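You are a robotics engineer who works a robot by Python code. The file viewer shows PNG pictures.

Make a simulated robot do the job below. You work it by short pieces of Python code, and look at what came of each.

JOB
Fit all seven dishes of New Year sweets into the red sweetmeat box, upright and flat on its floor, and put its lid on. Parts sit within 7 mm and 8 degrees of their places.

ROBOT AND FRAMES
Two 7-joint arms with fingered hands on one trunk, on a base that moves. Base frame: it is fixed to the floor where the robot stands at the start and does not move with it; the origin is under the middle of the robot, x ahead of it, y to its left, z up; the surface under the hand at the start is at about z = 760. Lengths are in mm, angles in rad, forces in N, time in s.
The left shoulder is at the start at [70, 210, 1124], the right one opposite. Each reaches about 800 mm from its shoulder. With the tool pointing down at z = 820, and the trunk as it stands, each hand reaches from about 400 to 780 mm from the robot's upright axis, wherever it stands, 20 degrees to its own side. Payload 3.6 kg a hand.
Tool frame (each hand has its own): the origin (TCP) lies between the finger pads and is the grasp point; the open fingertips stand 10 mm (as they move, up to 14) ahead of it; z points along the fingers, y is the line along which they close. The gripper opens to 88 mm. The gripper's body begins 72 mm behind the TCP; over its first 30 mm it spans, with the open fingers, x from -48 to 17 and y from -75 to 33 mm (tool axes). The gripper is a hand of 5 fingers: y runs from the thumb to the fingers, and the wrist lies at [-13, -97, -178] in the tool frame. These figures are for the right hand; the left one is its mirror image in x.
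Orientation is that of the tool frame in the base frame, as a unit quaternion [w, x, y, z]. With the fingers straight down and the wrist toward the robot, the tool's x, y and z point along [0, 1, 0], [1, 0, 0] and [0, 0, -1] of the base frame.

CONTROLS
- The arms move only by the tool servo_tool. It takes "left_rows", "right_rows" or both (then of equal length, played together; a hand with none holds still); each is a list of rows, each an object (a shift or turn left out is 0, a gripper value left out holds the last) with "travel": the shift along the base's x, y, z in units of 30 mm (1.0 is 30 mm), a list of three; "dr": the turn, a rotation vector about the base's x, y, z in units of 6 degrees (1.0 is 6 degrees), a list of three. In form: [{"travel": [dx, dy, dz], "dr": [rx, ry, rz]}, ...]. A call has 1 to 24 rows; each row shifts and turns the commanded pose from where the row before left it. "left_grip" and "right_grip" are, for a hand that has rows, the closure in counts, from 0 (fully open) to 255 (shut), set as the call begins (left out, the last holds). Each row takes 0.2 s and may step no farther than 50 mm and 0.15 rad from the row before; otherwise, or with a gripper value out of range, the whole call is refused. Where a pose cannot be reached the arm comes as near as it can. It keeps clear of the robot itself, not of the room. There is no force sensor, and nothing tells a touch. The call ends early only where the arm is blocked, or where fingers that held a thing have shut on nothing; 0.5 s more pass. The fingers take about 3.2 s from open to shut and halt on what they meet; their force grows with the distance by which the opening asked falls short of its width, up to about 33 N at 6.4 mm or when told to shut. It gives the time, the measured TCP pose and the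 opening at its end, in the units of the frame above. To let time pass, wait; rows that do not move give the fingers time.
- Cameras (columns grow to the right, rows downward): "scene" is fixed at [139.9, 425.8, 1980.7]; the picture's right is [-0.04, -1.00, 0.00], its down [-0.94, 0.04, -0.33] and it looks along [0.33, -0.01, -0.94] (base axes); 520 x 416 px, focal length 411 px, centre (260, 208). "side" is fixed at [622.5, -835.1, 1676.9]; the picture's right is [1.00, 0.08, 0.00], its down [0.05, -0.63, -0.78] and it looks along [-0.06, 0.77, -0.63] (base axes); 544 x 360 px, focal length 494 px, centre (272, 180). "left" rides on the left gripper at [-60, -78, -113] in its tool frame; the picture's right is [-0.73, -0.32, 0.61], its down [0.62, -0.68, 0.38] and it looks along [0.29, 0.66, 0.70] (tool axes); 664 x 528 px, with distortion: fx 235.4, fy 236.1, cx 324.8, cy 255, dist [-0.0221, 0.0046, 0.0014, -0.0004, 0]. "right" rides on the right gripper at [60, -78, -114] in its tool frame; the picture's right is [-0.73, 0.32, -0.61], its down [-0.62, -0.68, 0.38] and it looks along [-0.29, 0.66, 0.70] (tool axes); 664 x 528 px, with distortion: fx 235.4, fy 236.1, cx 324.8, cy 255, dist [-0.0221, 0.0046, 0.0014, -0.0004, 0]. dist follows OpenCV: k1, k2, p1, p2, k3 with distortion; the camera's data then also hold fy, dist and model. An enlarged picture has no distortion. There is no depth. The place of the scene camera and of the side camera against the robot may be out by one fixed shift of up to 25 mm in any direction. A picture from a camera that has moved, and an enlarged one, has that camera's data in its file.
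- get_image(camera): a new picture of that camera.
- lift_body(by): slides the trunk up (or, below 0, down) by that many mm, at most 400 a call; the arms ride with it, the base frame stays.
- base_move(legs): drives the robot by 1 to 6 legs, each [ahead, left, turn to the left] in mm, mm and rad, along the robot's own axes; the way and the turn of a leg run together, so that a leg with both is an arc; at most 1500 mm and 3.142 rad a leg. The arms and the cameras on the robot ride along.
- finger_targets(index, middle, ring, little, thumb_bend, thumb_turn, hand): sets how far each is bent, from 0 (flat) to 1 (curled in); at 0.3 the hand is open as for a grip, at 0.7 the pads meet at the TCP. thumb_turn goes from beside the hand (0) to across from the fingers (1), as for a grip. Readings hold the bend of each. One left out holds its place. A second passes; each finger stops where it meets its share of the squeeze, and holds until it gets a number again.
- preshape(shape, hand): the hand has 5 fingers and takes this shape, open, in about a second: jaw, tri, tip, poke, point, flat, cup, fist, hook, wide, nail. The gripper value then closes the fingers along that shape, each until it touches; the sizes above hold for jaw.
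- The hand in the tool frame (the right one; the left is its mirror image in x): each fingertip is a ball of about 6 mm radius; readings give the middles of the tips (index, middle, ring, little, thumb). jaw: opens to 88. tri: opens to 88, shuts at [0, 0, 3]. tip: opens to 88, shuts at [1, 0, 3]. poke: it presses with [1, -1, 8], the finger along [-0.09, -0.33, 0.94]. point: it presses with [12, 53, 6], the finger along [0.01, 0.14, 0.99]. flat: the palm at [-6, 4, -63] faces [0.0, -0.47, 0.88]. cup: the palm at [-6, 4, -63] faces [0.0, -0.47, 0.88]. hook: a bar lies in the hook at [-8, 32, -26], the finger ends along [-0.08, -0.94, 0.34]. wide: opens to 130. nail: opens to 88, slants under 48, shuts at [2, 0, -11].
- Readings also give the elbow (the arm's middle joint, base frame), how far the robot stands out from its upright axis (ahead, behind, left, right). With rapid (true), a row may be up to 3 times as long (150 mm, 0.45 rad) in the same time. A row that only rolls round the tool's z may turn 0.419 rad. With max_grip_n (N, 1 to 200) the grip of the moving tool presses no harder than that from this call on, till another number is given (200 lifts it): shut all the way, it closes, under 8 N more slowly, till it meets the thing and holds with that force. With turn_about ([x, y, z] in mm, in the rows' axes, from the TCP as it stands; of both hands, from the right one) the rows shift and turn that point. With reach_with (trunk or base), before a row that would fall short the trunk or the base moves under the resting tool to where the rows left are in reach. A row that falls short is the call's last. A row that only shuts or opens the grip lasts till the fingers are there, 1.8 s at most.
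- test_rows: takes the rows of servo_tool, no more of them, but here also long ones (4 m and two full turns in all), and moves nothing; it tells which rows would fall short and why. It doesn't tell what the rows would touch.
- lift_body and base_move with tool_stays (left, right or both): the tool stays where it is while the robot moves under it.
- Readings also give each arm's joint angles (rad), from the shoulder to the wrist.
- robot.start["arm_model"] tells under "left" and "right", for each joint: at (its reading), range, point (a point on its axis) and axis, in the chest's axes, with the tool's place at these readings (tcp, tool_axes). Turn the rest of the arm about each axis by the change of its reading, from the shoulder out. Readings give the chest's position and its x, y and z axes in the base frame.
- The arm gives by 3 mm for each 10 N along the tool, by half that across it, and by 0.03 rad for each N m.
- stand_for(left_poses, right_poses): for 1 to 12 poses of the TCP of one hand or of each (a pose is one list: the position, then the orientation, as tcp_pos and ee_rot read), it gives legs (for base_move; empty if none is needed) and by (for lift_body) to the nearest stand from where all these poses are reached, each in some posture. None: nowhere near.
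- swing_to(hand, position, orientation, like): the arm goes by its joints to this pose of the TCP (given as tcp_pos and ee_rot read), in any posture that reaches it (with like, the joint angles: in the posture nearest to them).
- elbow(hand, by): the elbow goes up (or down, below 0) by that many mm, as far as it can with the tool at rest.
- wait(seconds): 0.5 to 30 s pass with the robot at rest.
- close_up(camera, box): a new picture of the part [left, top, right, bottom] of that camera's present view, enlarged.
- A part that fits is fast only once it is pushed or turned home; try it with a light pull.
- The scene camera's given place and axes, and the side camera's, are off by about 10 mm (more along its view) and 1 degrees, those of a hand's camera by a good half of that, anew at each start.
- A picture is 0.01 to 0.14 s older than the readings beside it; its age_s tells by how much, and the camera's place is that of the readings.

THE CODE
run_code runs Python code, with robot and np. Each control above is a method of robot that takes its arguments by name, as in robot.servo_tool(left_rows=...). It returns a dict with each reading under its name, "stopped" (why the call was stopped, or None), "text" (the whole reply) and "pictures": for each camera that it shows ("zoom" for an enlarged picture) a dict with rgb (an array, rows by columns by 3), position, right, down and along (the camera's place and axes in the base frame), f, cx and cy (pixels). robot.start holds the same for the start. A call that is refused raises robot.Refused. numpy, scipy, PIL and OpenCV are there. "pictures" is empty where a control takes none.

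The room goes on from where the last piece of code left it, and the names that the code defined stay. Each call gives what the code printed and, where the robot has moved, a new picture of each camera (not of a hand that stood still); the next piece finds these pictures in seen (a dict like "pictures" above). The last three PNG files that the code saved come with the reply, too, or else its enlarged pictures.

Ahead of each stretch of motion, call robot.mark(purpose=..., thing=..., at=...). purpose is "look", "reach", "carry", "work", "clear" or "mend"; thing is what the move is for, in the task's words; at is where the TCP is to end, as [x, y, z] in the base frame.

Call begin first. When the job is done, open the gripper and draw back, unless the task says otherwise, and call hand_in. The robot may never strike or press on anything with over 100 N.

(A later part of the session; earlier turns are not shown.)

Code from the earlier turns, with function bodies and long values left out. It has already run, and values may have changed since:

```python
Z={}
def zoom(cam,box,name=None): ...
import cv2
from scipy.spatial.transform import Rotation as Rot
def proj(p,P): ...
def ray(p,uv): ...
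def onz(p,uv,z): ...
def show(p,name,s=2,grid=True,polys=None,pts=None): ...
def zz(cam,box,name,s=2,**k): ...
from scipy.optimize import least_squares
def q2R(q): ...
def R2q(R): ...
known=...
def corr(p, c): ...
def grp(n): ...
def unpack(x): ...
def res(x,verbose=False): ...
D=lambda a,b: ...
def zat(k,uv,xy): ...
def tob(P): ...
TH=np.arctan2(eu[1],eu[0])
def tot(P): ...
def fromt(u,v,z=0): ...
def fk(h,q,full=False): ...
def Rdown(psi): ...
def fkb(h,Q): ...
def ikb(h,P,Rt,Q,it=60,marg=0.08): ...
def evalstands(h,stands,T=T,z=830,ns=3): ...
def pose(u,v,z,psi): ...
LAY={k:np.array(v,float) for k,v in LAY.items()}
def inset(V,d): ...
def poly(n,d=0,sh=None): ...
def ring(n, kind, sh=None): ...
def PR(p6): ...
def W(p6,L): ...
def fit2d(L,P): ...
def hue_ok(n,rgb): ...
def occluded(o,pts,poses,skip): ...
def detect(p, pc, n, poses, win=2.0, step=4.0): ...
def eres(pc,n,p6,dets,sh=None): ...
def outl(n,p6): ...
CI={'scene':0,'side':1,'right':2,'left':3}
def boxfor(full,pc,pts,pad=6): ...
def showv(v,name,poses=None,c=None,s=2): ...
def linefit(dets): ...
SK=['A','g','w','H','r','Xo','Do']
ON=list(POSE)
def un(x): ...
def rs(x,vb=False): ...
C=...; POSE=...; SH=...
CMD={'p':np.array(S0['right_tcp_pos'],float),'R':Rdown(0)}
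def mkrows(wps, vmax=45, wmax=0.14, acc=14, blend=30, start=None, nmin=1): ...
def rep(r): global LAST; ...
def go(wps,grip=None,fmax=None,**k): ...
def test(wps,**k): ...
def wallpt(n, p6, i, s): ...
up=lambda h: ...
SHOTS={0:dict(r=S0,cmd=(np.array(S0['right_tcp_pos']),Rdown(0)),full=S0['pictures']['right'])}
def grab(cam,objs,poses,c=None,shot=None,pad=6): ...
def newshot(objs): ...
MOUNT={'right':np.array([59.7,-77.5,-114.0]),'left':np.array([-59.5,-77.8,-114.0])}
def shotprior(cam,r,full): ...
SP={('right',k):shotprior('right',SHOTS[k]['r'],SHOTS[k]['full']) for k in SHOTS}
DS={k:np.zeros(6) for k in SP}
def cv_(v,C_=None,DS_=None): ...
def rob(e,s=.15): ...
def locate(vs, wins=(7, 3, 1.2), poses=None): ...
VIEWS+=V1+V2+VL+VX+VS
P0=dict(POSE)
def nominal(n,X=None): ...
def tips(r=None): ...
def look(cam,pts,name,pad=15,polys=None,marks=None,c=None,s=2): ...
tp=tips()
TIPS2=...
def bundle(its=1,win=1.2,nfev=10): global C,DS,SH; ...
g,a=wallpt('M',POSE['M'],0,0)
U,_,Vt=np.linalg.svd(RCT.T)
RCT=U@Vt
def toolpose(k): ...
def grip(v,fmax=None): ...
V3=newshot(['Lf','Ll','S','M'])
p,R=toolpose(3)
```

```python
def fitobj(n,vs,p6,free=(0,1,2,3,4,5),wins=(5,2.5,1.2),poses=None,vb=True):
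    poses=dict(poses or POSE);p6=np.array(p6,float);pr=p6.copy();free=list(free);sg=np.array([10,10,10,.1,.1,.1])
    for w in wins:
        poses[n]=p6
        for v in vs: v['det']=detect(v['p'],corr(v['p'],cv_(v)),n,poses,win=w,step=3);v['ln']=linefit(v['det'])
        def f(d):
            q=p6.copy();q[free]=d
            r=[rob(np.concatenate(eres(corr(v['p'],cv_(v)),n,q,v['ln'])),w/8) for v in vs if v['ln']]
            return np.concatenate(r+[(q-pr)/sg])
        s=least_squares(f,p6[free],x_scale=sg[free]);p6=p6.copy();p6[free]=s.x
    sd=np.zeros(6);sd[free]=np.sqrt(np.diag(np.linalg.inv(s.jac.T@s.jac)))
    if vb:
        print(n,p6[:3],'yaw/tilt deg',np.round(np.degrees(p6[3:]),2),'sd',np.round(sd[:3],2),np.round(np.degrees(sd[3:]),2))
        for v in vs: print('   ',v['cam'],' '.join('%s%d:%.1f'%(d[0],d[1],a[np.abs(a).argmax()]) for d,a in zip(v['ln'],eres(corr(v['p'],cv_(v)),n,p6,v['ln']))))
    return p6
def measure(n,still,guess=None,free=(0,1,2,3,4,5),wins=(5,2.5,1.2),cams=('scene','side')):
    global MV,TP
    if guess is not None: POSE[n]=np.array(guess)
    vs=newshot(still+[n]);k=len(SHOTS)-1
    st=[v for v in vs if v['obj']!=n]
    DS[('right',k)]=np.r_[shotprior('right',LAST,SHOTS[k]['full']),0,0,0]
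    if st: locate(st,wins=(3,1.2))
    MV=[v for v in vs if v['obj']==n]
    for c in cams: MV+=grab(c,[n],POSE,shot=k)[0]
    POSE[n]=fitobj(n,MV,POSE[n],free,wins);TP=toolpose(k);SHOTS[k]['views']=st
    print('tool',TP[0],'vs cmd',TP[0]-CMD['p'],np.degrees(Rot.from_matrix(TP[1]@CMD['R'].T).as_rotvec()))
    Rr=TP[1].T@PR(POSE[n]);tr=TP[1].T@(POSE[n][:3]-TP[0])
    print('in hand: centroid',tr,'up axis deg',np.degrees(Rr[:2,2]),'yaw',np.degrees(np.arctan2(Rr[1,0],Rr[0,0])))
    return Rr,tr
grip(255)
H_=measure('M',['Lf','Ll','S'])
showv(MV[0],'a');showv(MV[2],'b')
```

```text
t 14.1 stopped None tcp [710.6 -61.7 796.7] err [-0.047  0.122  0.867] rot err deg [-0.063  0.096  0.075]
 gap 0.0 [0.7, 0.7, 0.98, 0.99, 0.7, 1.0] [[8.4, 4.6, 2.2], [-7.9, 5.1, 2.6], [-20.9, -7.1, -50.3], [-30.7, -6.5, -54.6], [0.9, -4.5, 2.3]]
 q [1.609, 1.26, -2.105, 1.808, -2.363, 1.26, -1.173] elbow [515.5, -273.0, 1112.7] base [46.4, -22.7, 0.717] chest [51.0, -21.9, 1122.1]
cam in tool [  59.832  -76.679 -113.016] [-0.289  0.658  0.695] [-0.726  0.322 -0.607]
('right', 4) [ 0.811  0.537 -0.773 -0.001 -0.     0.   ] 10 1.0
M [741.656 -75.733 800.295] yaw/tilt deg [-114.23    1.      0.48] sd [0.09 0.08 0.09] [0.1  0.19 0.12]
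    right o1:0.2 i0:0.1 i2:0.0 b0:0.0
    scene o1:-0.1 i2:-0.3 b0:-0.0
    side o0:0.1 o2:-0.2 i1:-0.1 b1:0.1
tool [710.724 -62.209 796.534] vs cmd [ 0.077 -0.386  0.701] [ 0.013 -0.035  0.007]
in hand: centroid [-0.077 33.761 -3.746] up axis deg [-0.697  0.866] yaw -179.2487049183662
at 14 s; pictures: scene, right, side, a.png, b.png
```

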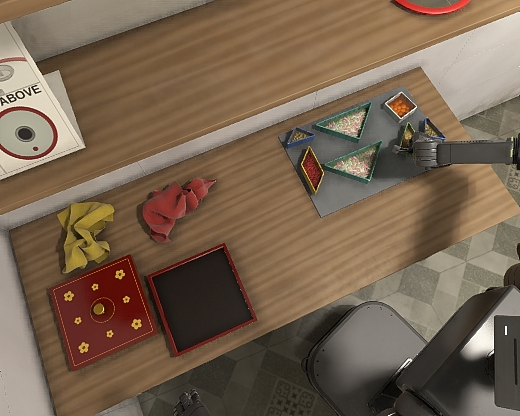

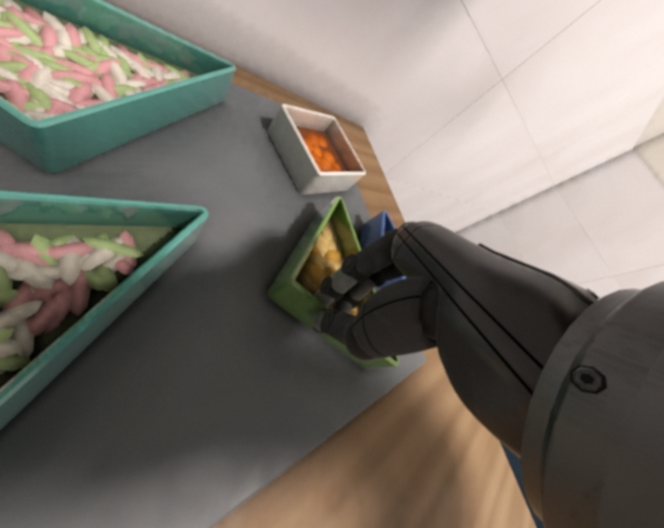

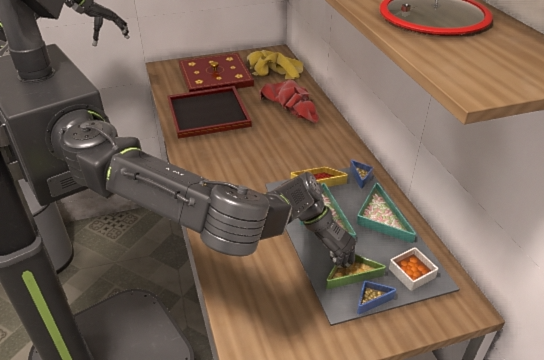

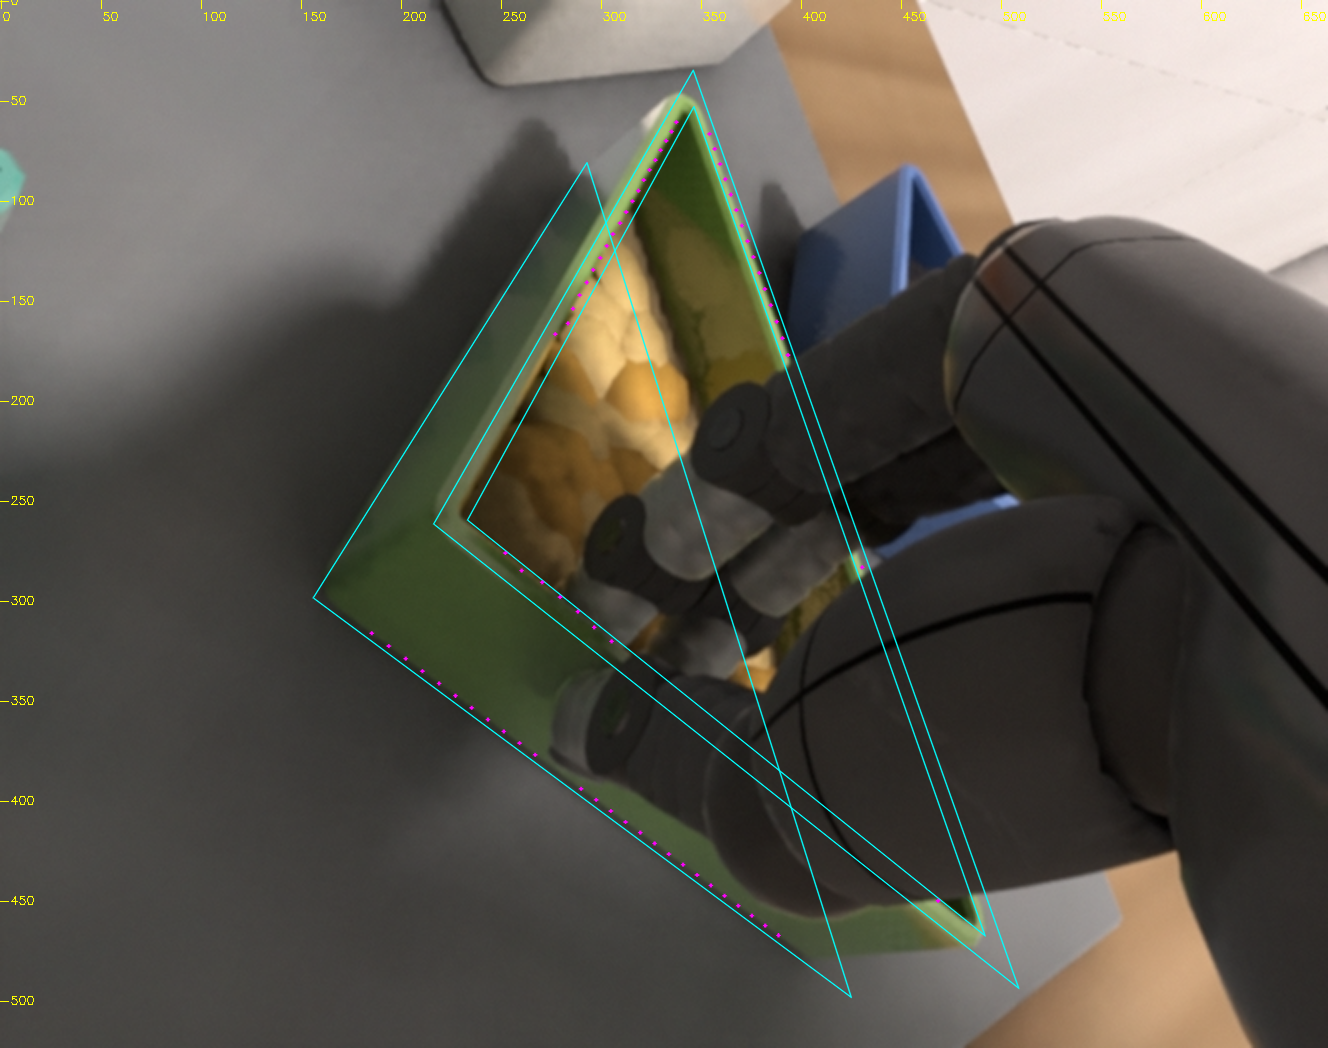

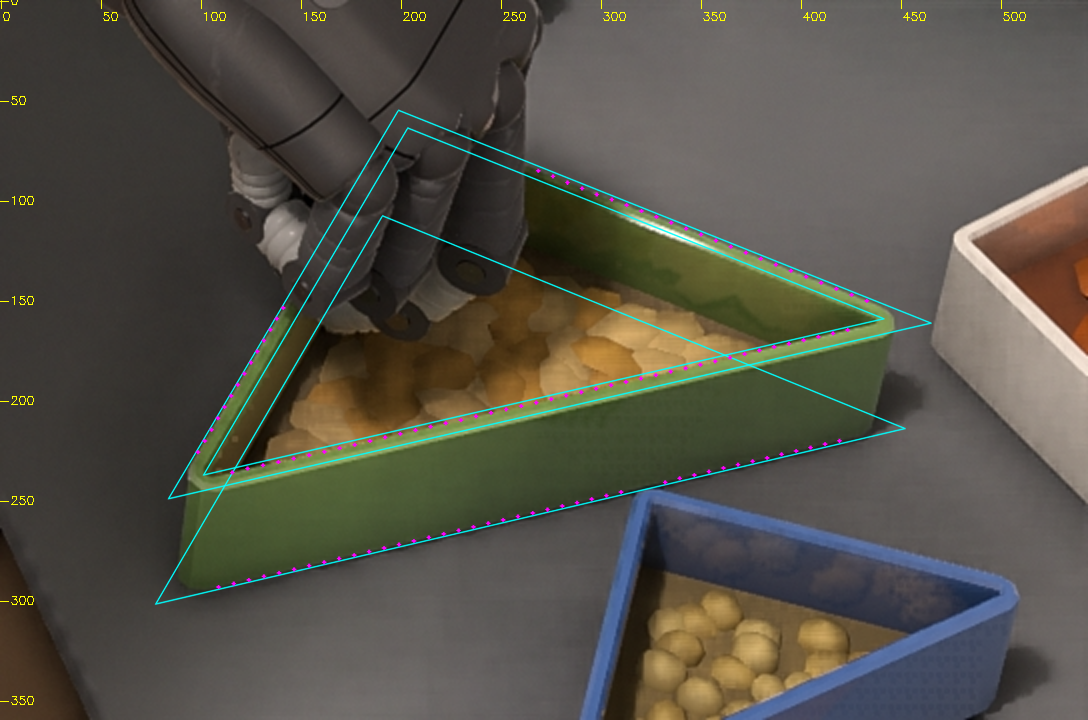

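```python
g2,a2=wallpt('M',nominal('M'),0,0)
robot.mark(purpose='carry',thing='green medium triangular dish',at=[float(v) for v in g2-up(4)])
def to6(R,t):
    z=R[:,2];ax=np.cross([0,0,1],z);s=np.linalg.norm(ax);rv=ax/s*np.arcsin(s) if s>1e-9 else ax
    R0=Rot.from_rotvec(rv).as_matrix().T@R;return np.r_[t,np.arctan2(R0[1,0],R0[0,0]),rv[:2]]
def pred(H):
    return to6(CMD['R']@H[0],np.array(LAST['right_tcp_pos'])+CMD['R']@H[1])
go([(CMD['p']+up(45),None)],vmax=20,acc=6)
H_=measure('M',['Lf','Ll','S'],guess=pred(H_),wins=(8,4,2,1.2))
showv(MV[0],'a');showv(MV[2],'b')
```

```text
t 16.2 stopped None tcp [709.7 -62.  839.9] err [-0.947 -0.178 -0.933] rot err deg [0.033 0.159 0.075]
 gap 0.0 [0.68, 0.7, 1.0, 1.0, 0.7, 1.0] [[6.4, 6.5, 4.0], [-6.6, 5.5, 3.9], [-20.9, -5.0, -55.6], [-30.6, -4.9, -58.9], [2.6, -3.3, 0.3]]
 q [1.689, 1.316, -2.049, 1.869, -2.309, 1.354, -1.265] elbow [509.4, -289.8, 1121.5] base [46.4, -22.7, 0.717] chest [51.3, -21.9, 1122.1]
cam in tool [  60.103  -76.28  -113.724] [-0.291  0.657  0.696] [-0.726  0.322 -0.608]
('right', 5) [ 0.877 -0.286 -0.217  0.001 -0.001  0.   ] 11 3.4
M [741.    -77.764 827.453] yaw/tilt deg [-118.62    9.88   16.75] sd [0.09 0.06 0.09] [0.09 0.19 0.1 ]
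    right o1:0.2 i0:-0.2 i2:-0.1 b0:-0.1 b2:0.1
    scene o1:-0.1 i2:0.1 b0:0.1
    side o2:-0.2 i1:0.1 b1:-0.0
tool [711.211 -62.579 840.422] vs cmd [ 0.564 -0.756 -0.411] [0.079 0.065 0.003]
in hand: centroid [-2.066 33.394 12.914] up axis deg [-2.298 18.851] yaw -174.75566075496738
at 16 s; pictures: scene, right, side, a.png, b.png
```

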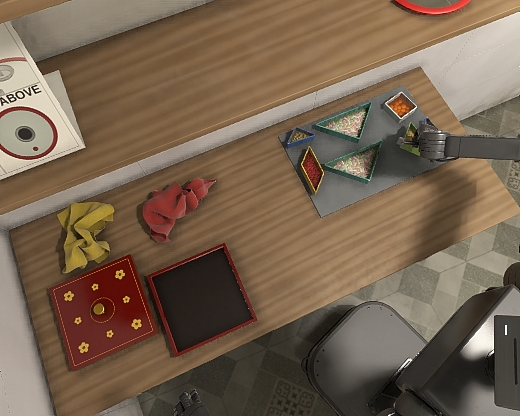

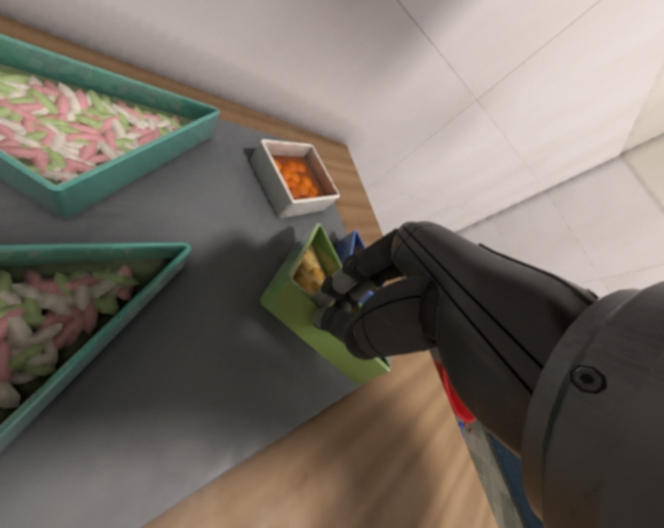

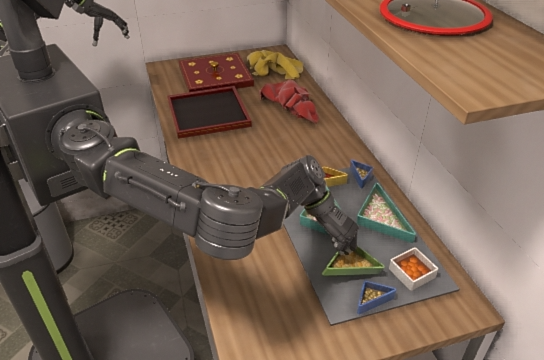

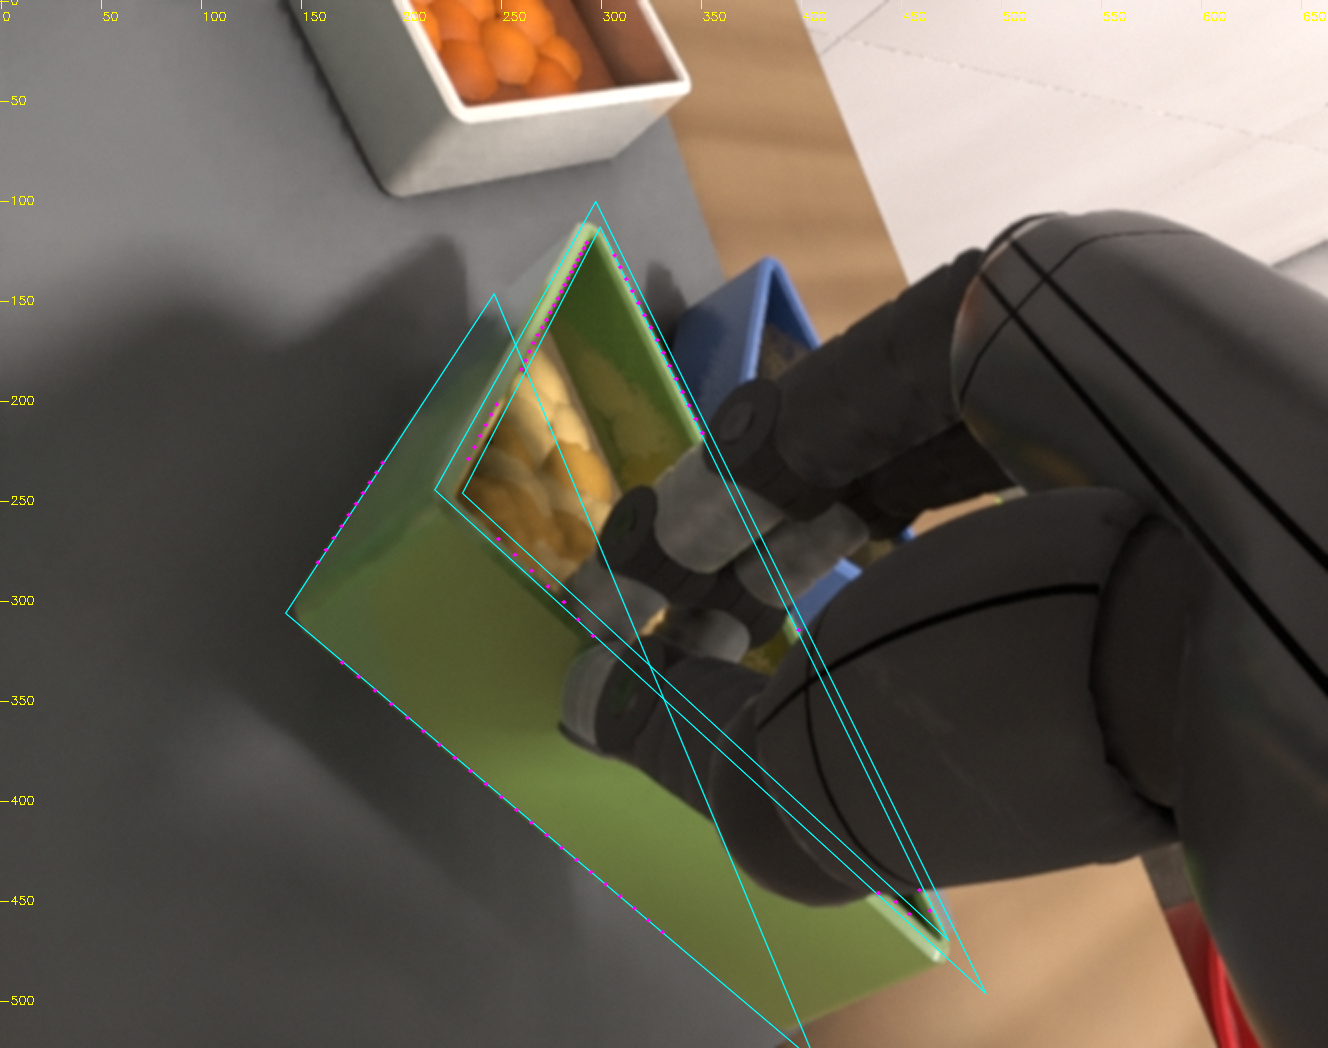

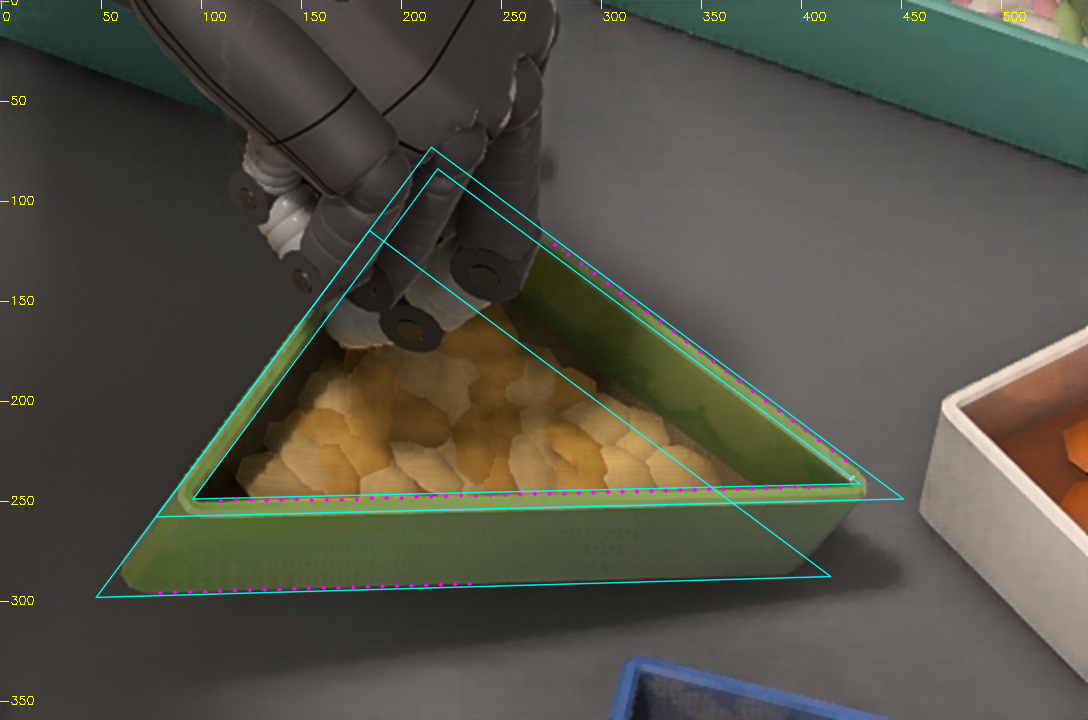

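```python
yb=CMD['R'][:,1];p=CMD['p'].copy()
end=p-17*yb-up(39.5)
robot.mark(purpose='mend',thing='green medium triangular dish',at=[float(v) for v in end])
go([(p-1.5*yb-up(8),None),(p-10.5*yb-up(22.6),None),(end,None)],vmax=12,acc=9,blend=5)
gs=P0['M'].copy();gs[:3]-=17*yb;gs[3]=np.radians(-117)
H_=measure('M',['Lf','Ll','S'],guess=gs,wins=(8,4,2,1.2))
showv(MV[0],'a');showv(MV[2],'b')
```

```text
t 17.8 stopped None tcp [695.1 -55.  801.2] err [ 0.045  0.047 -0.133] rot err deg [-0.096 -0.063 -0.083]
 gap 0.0 [0.7, 0.71, 1.0, 1.0, 0.7, 1.0] [[8.2, 4.9, 2.5], [-7.3, 4.6, 2.8], [-20.9, -5.0, -55.6], [-30.6, -4.9, -58.9], [0.8, -4.4, 2.1]]
 q [1.637, 1.262, -2.122, 1.874, -2.367, 1.307, -1.133] elbow [515.6, -276.4, 1114.2] base [46.4, -22.7, 0.717] chest [51.1, -21.8, 1122.6]
cam in tool [  59.638  -77.381 -115.295] [-0.288  0.658  0.696] [-0.725  0.325 -0.607]
('right', 6) [ 0.715  0.189 -0.245 -0.002 -0.001 -0.   ] 12 1.8
M [724.52  -70.406 800.63 ] yaw/tilt deg [-117.9     1.59    0.65] sd [0.09 0.07 0.09] [0.09 0.19 0.11]
    right o1:0.1 i0:0.1 i2:-0.0 b0:0.1
    scene o1:-0.0 i2:-0.2 b0:-0.0
    side o0:0.1 o2:-0.1 i1:-0.2 b1:-0.1
tool [695.03  -55.302 802.858] vs cmd [-0.025 -0.255  1.525] [ 0.022 -0.072 -0.01 ]
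in hand: centroid [-2.095 33.065  2.259] up axis deg [-1.149  1.291] yaw -175.584654951312
at 18 s; pictures: scene, right, side, a.png, b.png
```

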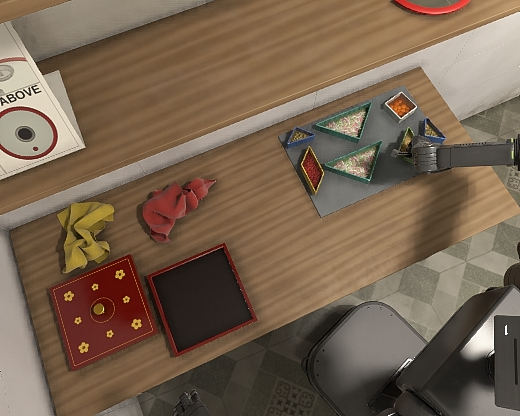

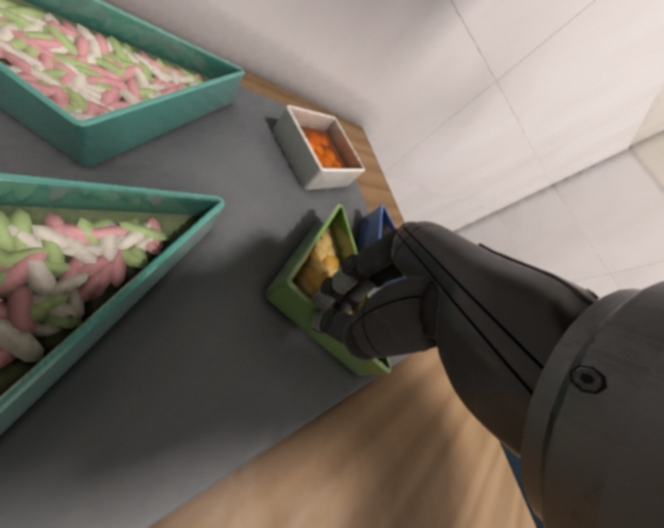

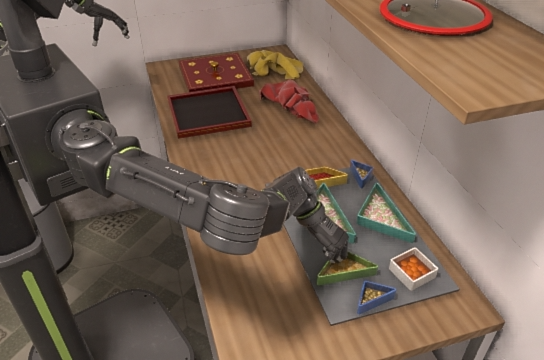

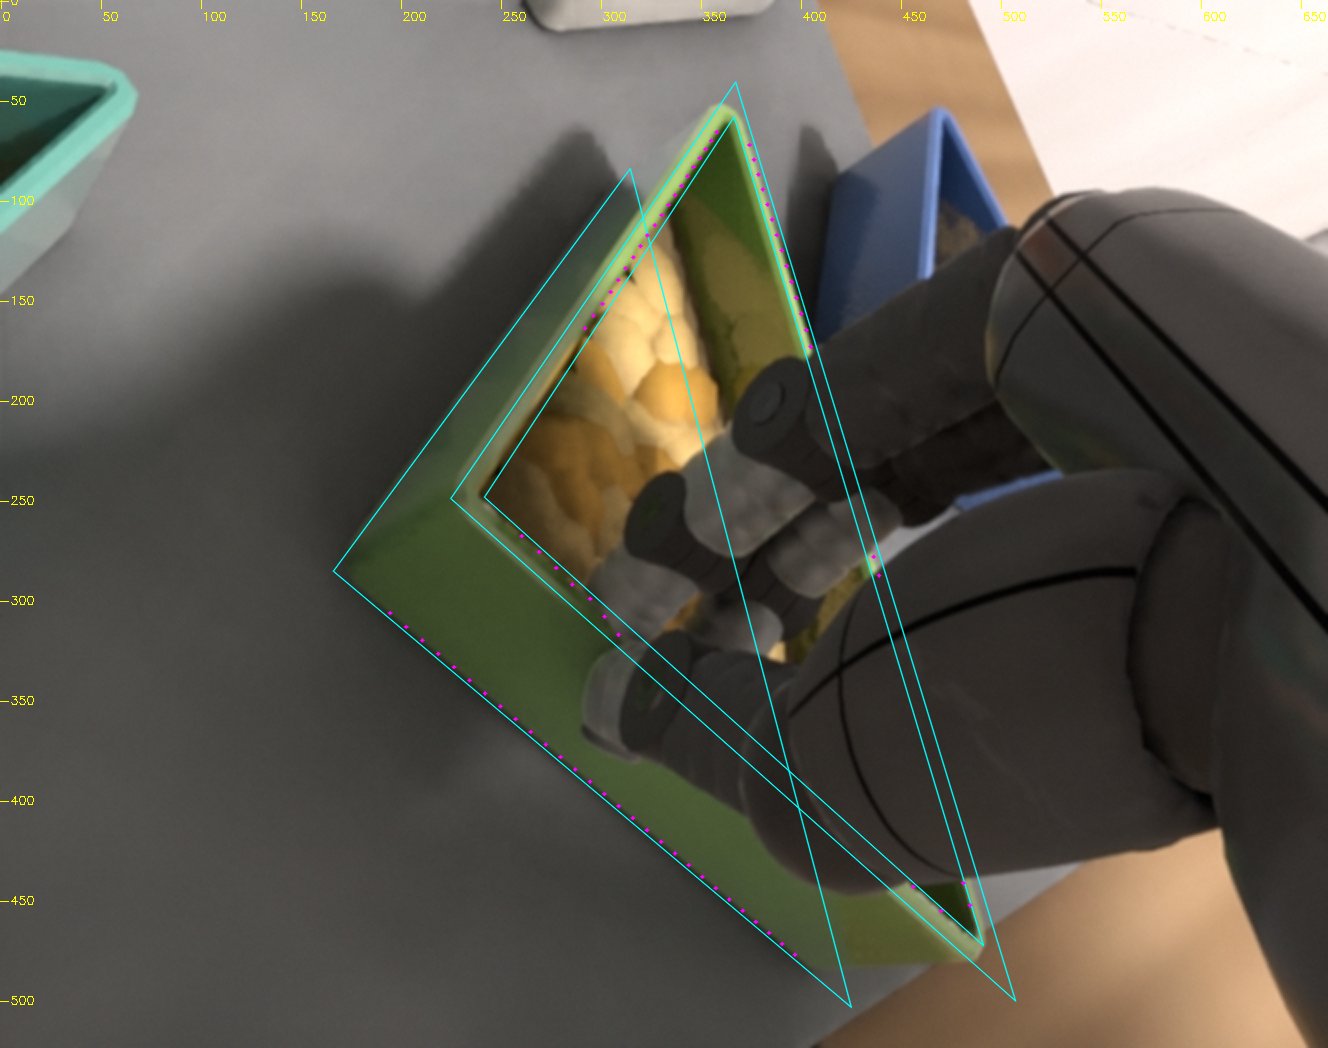

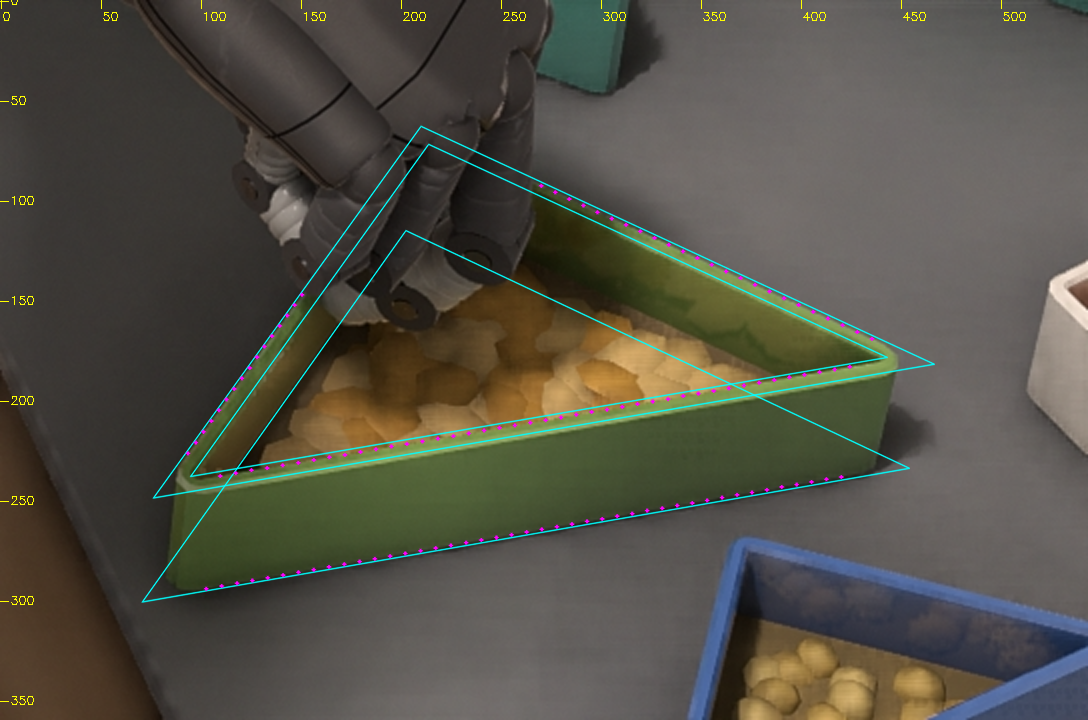

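```python
def wedge(n,p6,vi,psi_hint,d=None):
    V=poly(n);v=V[vi];a=V[vi-1]-v;b=V[(vi+1)%len(V)]-v;bi=a/np.linalg.norm(a)+b/np.linalg.norm(b);bi/=np.linalg.norm(bi)
    if d is None: d=-v@bi-2
    c=W(p6,[np.r_[v+d*bi,0]])[0];bw=PR(p6)@np.r_[bi,0];ps=np.arctan2(bw[1],bw[0])+np.pi/2
    if np.cos(ps-TH-np.radians(psi_hint))<0: ps+=np.pi
    return c,ps,2*d*np.tan(np.pi/8)
def clearance(pts,skip=()):
    out=[]
    for q in pts:
        ds={m:-cv2.pointPolygonTest(W(POSE[m],np.c_[poly(m,3.3),np.zeros(len(LAY[m]))])[:,:2].astype(np.float32),(float(q[0]),float(q[1])),True)-3.3 for m in LAY if m not in skip}
        m=min(ds,key=ds.get);out.append((m,round(ds[m]-6,1)))
    return out
def tipsat(c,ps,gap): return c+np.array([[7.1,gap/2+6.3,3],[-7.1,gap/2+6.3,3],[0,-gap/2-6.5,3]])@Rdown(ps).T
POSE['M'][[2,4,5]]=[P0['M'][2],0,0]
c,ps,w=wedge('M',POSE['M'],1,-67);print(c,np.degrees(ps-TH),w,clearance(tipsat(c,ps,84)),clearance(tipsat(c,ps,84),['M']))
c2,ps2,_=wedge('M',nominal('M'),1,67)
test([(CMD['p']+up(22),None),(c+up(23),Rdown(ps)),(c-up(5.5),None)],vmax=9,acc=5,blend=8,wmax=.1)
test([(c+up(50),Rdown(ps)),(c2+up(40),Rdown(ps2)),(c2-up(5),None)],acc=45)
```

```text
[719.277 -67.206 799.833] 288.1781163629319 64.58950799118564 [('M', 6.1), ('M', 11.5), ('M', 9.0)] [('Bi', 12.8), ('Bi', 15.2), ('Ll', 64.4)]
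11 rows: every row is in reach
right fingertips at the last pose, as now bent (base frame): [[728.0, -67.0, 792.0], [716.0, -75.0, 792.0], [700.0, -78.0, 850.0], [692.0, -84.0, 854.0], [717.0, -63.0, 793.0]]
22 rows: every row is in reach
right fingertips at the last pose, as now bent (base frame): [[238.0, 496.0, 793.0], [252.0, 495.0, 793.0], [266.0, 487.0, 851.0], [276.0, 486.0, 855.0], [243.0, 486.0, 794.0]]
at 18 s; pictures: scene, side
```

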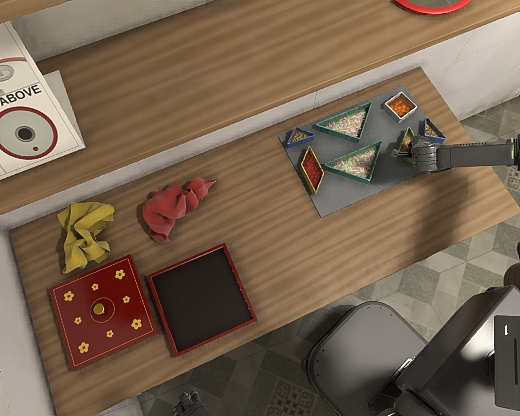

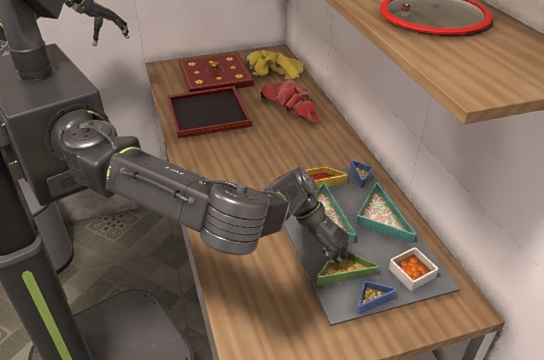

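```python
robot.mark(purpose='mend',thing='green medium triangular dish',at=[float(v) for v in c-up(5.5)])
grip(200)
go([(CMD['p']+up(20),None),(c+up(19),Rdown(ps))],grip=3,vmax=10,acc=8,blend=6,wmax=.07)
H_=measure('M',['Lf','Ll','S'],free=(0,1,3))
c,ps,w=wedge('M',POSE['M'],1,-67)
assert LAST['right_finger_gap']>80
go([(c+up(12),Rdown(ps)),(c-up(6),None)],vmax=12,acc=7,blend=5)
grip(255,fmax=15)
H_=measure('M',['Lf','Ll','S'])
showv(MV[0],'a');showv(MV[2],'b')
```

```text
t 19.5 stopped None tcp [694.7 -55.3 801. ] err [-0.355 -0.253 -0.333] rot err deg [-0.063  0.096  0.075]
 gap 19.6 [0.61, 0.62, 0.95, 0.97, 0.61, 1.0] [[7.4, 14.5, 2.7], [-7.1, 15.1, 3.3], [-20.7, -6.9, -47.2], [-30.5, -6.3, -52.1], [0.1, -16.7, 2.0]]
 q [1.635, 1.264, -2.121, 1.874, -2.367, 1.307, -1.134] elbow [516.1, -274.9, 1114.2] base [46.4, -22.7, 0.717] chest [51.1, -21.8, 1122.6]
t 22.0 stopped None tcp [718.1 -68.  820.3] err [-1.177 -0.794  1.467] rot err deg [ 0.254 -0.03   0.025]
 gap 86.0 [0.31, 0.31, 0.95, 0.96, 0.33, 0.98] [[7.1, 48.9, 2.3], [-8.0, 48.9, 2.9], [-20.7, -6.5, -45.5], [-29.7, -6.7, -52.4], [0.1, -49.9, 0.6]]
 q [1.854, 1.084, -2.365, 1.672, -2.032, 1.407, -0.836] elbow [534.6, -229.0, 1147.8] base [46.4, -22.7, 0.717] chest [51.3, -21.5, 1121.6]
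cam in tool [  60.966  -77.93  -113.863] [-0.288  0.657  0.697] [-0.727  0.325 -0.606]
('right', 7) [ 0.833  1.082  0.639  0.001 -0.    -0.   ] 9 0.7
M [723.832 -69.818 799.833] yaw/tilt deg [-117.36    0.      0.  ] sd [0.07 0.05 0.  ] [0.07 0.   0.  ]
    right o1:-0.1 i0:0.1 i2:0.1 b2:0.0
    scene o1:0.2 i0:0.1 i2:-0.2 b0:-0.0
    side o0:0.2 o2:-0.1 i1:0.0 b1:-0.0
tool [718.182 -67.509 819.616] vs cmd [-1.094 -0.303  0.783] [ 0.375 -0.201  0.141]
in hand: centroid [ 2.732  5.442 19.787] up axis deg [ 0.394 -0.16 ] yaw 157.0952239693471
t 23.3 stopped None tcp [716.9 -66.9 794.3] err [-1.659 -0.232  0.467] rot err deg [ 0.255 -0.029 -0.012]
 gap 86.0 [0.31, 0.31, 0.95, 0.96, 0.33, 0.98] [[7.1, 48.9, 2.3], [-8.0, 48.9, 2.9], [-20.7, -6.5, -45.5], [-29.7, -6.7, -52.4], [0.1, -49.9, 0.6]]
 q [1.785, 1.056, -2.367, 1.639, -2.051, 1.354, -0.806] elbow [537.6, -220.6, 1139.4] base [46.4, -22.7, 0.717] chest [51.3, -21.5, 1121.6]
t 25.6 stopped None tcp [717.  -67.1 793.8] err [-1.559 -0.432 -0.033] rot err deg [ 0.255 -0.029 -0.012]
 gap 60.4 [0.41, 0.47, 0.99, 1.0, 0.43, 0.99] [[6.5, 37.6, 3.5], [-8.5, 30.9, 3.1], [-21.1, -7.6, -51.4], [-29.6, -6.9, -55.8], [0.2, -35.7, 2.9]]
 q [1.784, 1.058, -2.367, 1.639, -2.051, 1.353, -0.806] elbow [537.3, -219.4, 1140.3] base [46.4, -22.7, 0.717] chest [51.4, -21.6, 1121.6]
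cam in tool [  60.35   -75.218 -113.974] [-0.29   0.657  0.696] [-0.724  0.324 -0.608]
('right', 8) [ 0.468  1.211 -0.928  0.001 -0.001  0.   ] 9 0.6
M [724.125 -68.259 799.874] yaw/tilt deg [-118.5    -0.18    0.08] sd [0.08 0.06 0.08] [0.07 0.23 0.11]
    right o1:-0.1 i0:0.1 i2:0.1
    scene o1:0.1 i0:0.0 i2:-0.2 b0:0.0
    side o0:0.2 o2:-0.1 i1:-0.1 b1:-0.1
tool [717.764 -67.92  794.197] vs cmd [-0.794 -1.253  0.364] [ 0.282 -0.089  0.068]
in hand: centroid [ 4.663  4.349 -5.668] up axis deg [ 0.428 -0.239] yaw 158.71603183714484
at 26 s; pictures: scene, right, side, a.png, b.png
```

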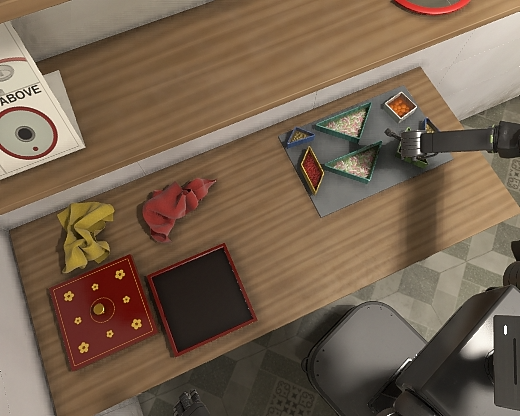

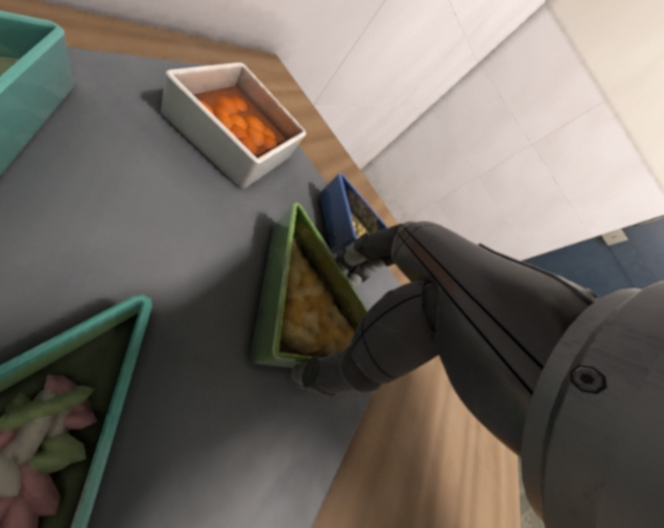

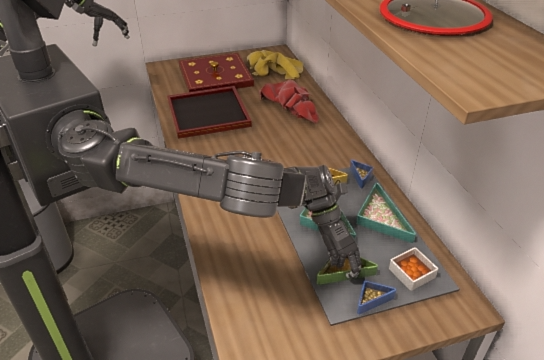

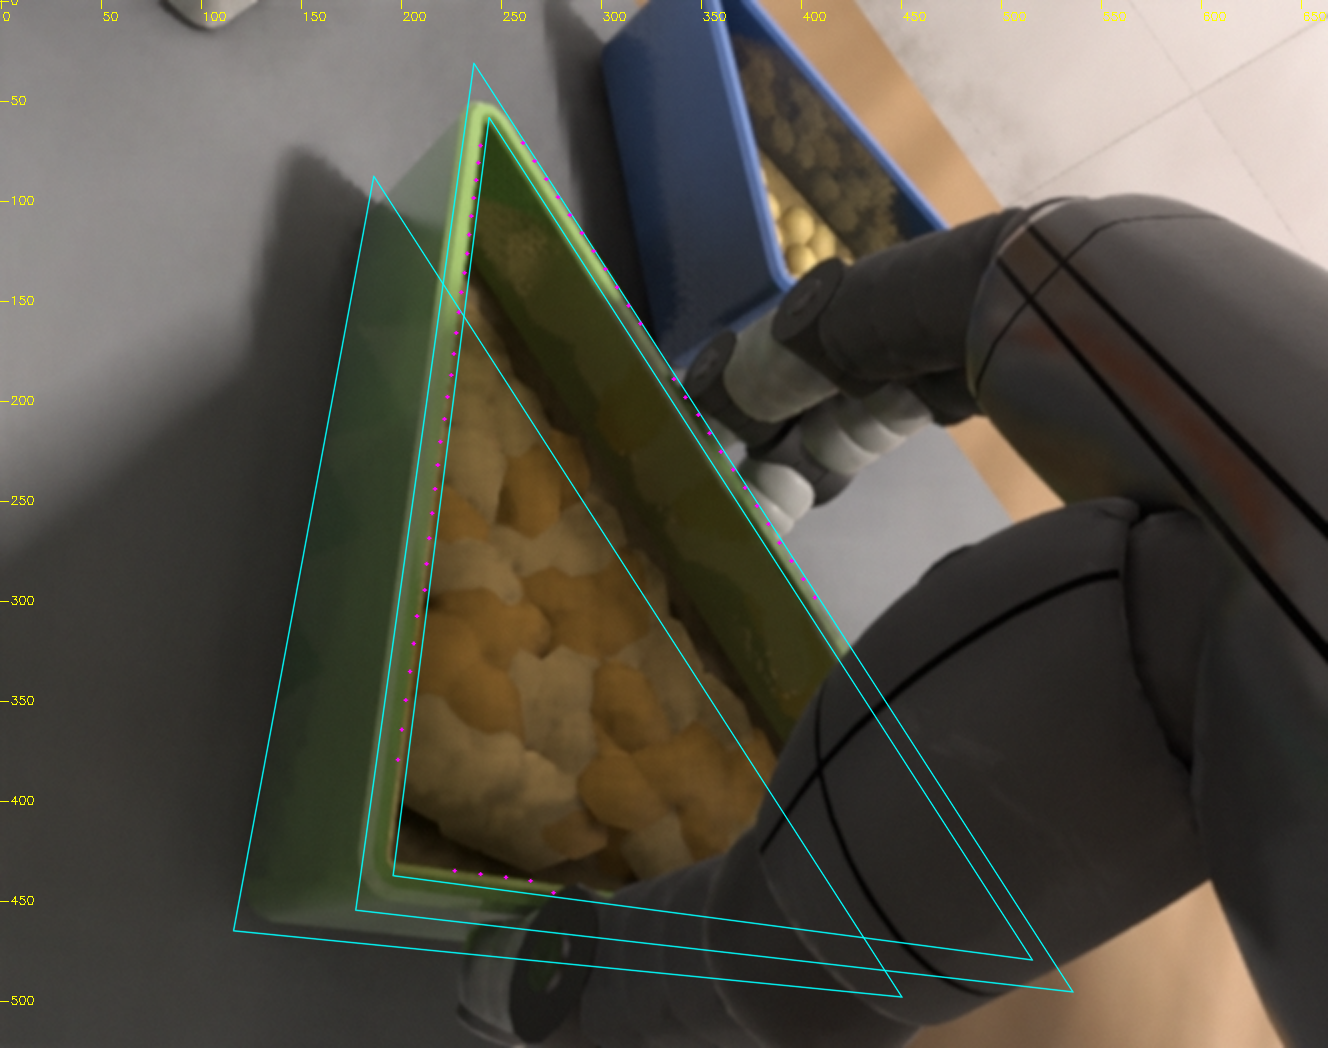

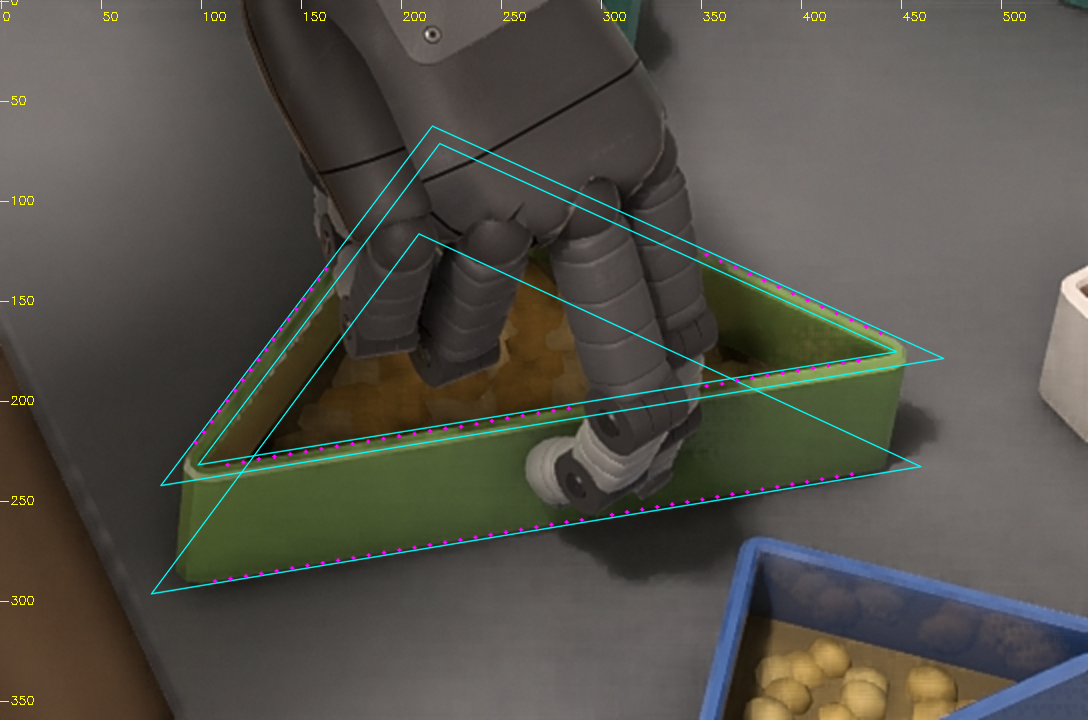

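```python
robot.mark(purpose='carry',thing='green medium triangular dish',at=[float(v) for v in c2-up(5)])
go([(CMD['p']+up(25),None)],vmax=15,acc=6)
H_=measure('M',['Lf','Ll','S'],guess=pred(H_),wins=(8,4,2,1.2))
```

```text
t 26.9 stopped None tcp [717.7 -68.3 819.3] err [-0.859 -1.632  0.467] rot err deg [ 0.294 -0.137 -0.012]
 gap 59.7 [0.4, 0.47, 1.0, 1.0, 0.44, 1.0] [[7.6, 38.3, 3.7], [-8.1, 31.7, 2.6], [-21.1, -3.8, -54.5], [-31.8, -4.5, -58.3], [-1.6, -36.6, 2.7]]
 q [1.847, 1.091, -2.354, 1.679, -2.042, 1.41, -0.841] elbow [533.1, -229.1, 1146.3] base [46.4, -22.7, 0.717] chest [51.4, -21.7, 1121.6]
cam in tool [  61.104  -77.953 -113.602] [-0.291  0.657  0.696] [-0.724  0.324 -0.609]
('right', 9) [ 1.368  1.035  0.293  0.001 -0.001  0.   ] 9 0.7
M [723.33  -68.76  824.556] yaw/tilt deg [-117.1    -0.2     0.64] sd [0.08 0.06 0.08] [0.07 0.22 0.11]
    right o1:-0.1 i2:0.1 b2:-0.0
    scene o1:0.0 i0:0.1 i2:-0.3 b0:0.0
    side o0:0.1 o2:-0.0 i1:-0.1 b1:0.0
tool [717.311 -68.082 819.123] vs cmd [-1.247 -1.414  0.29 ] [ 0.303 -0.168  0.064]
in hand: centroid [ 4.19   4.392 -5.419] up axis deg [0.936 0.138] yaw 157.30765262202726
at 27 s; pictures: scene, right, side, 171_zoom.png, 173_zoom.png, 175_zoom.png
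```

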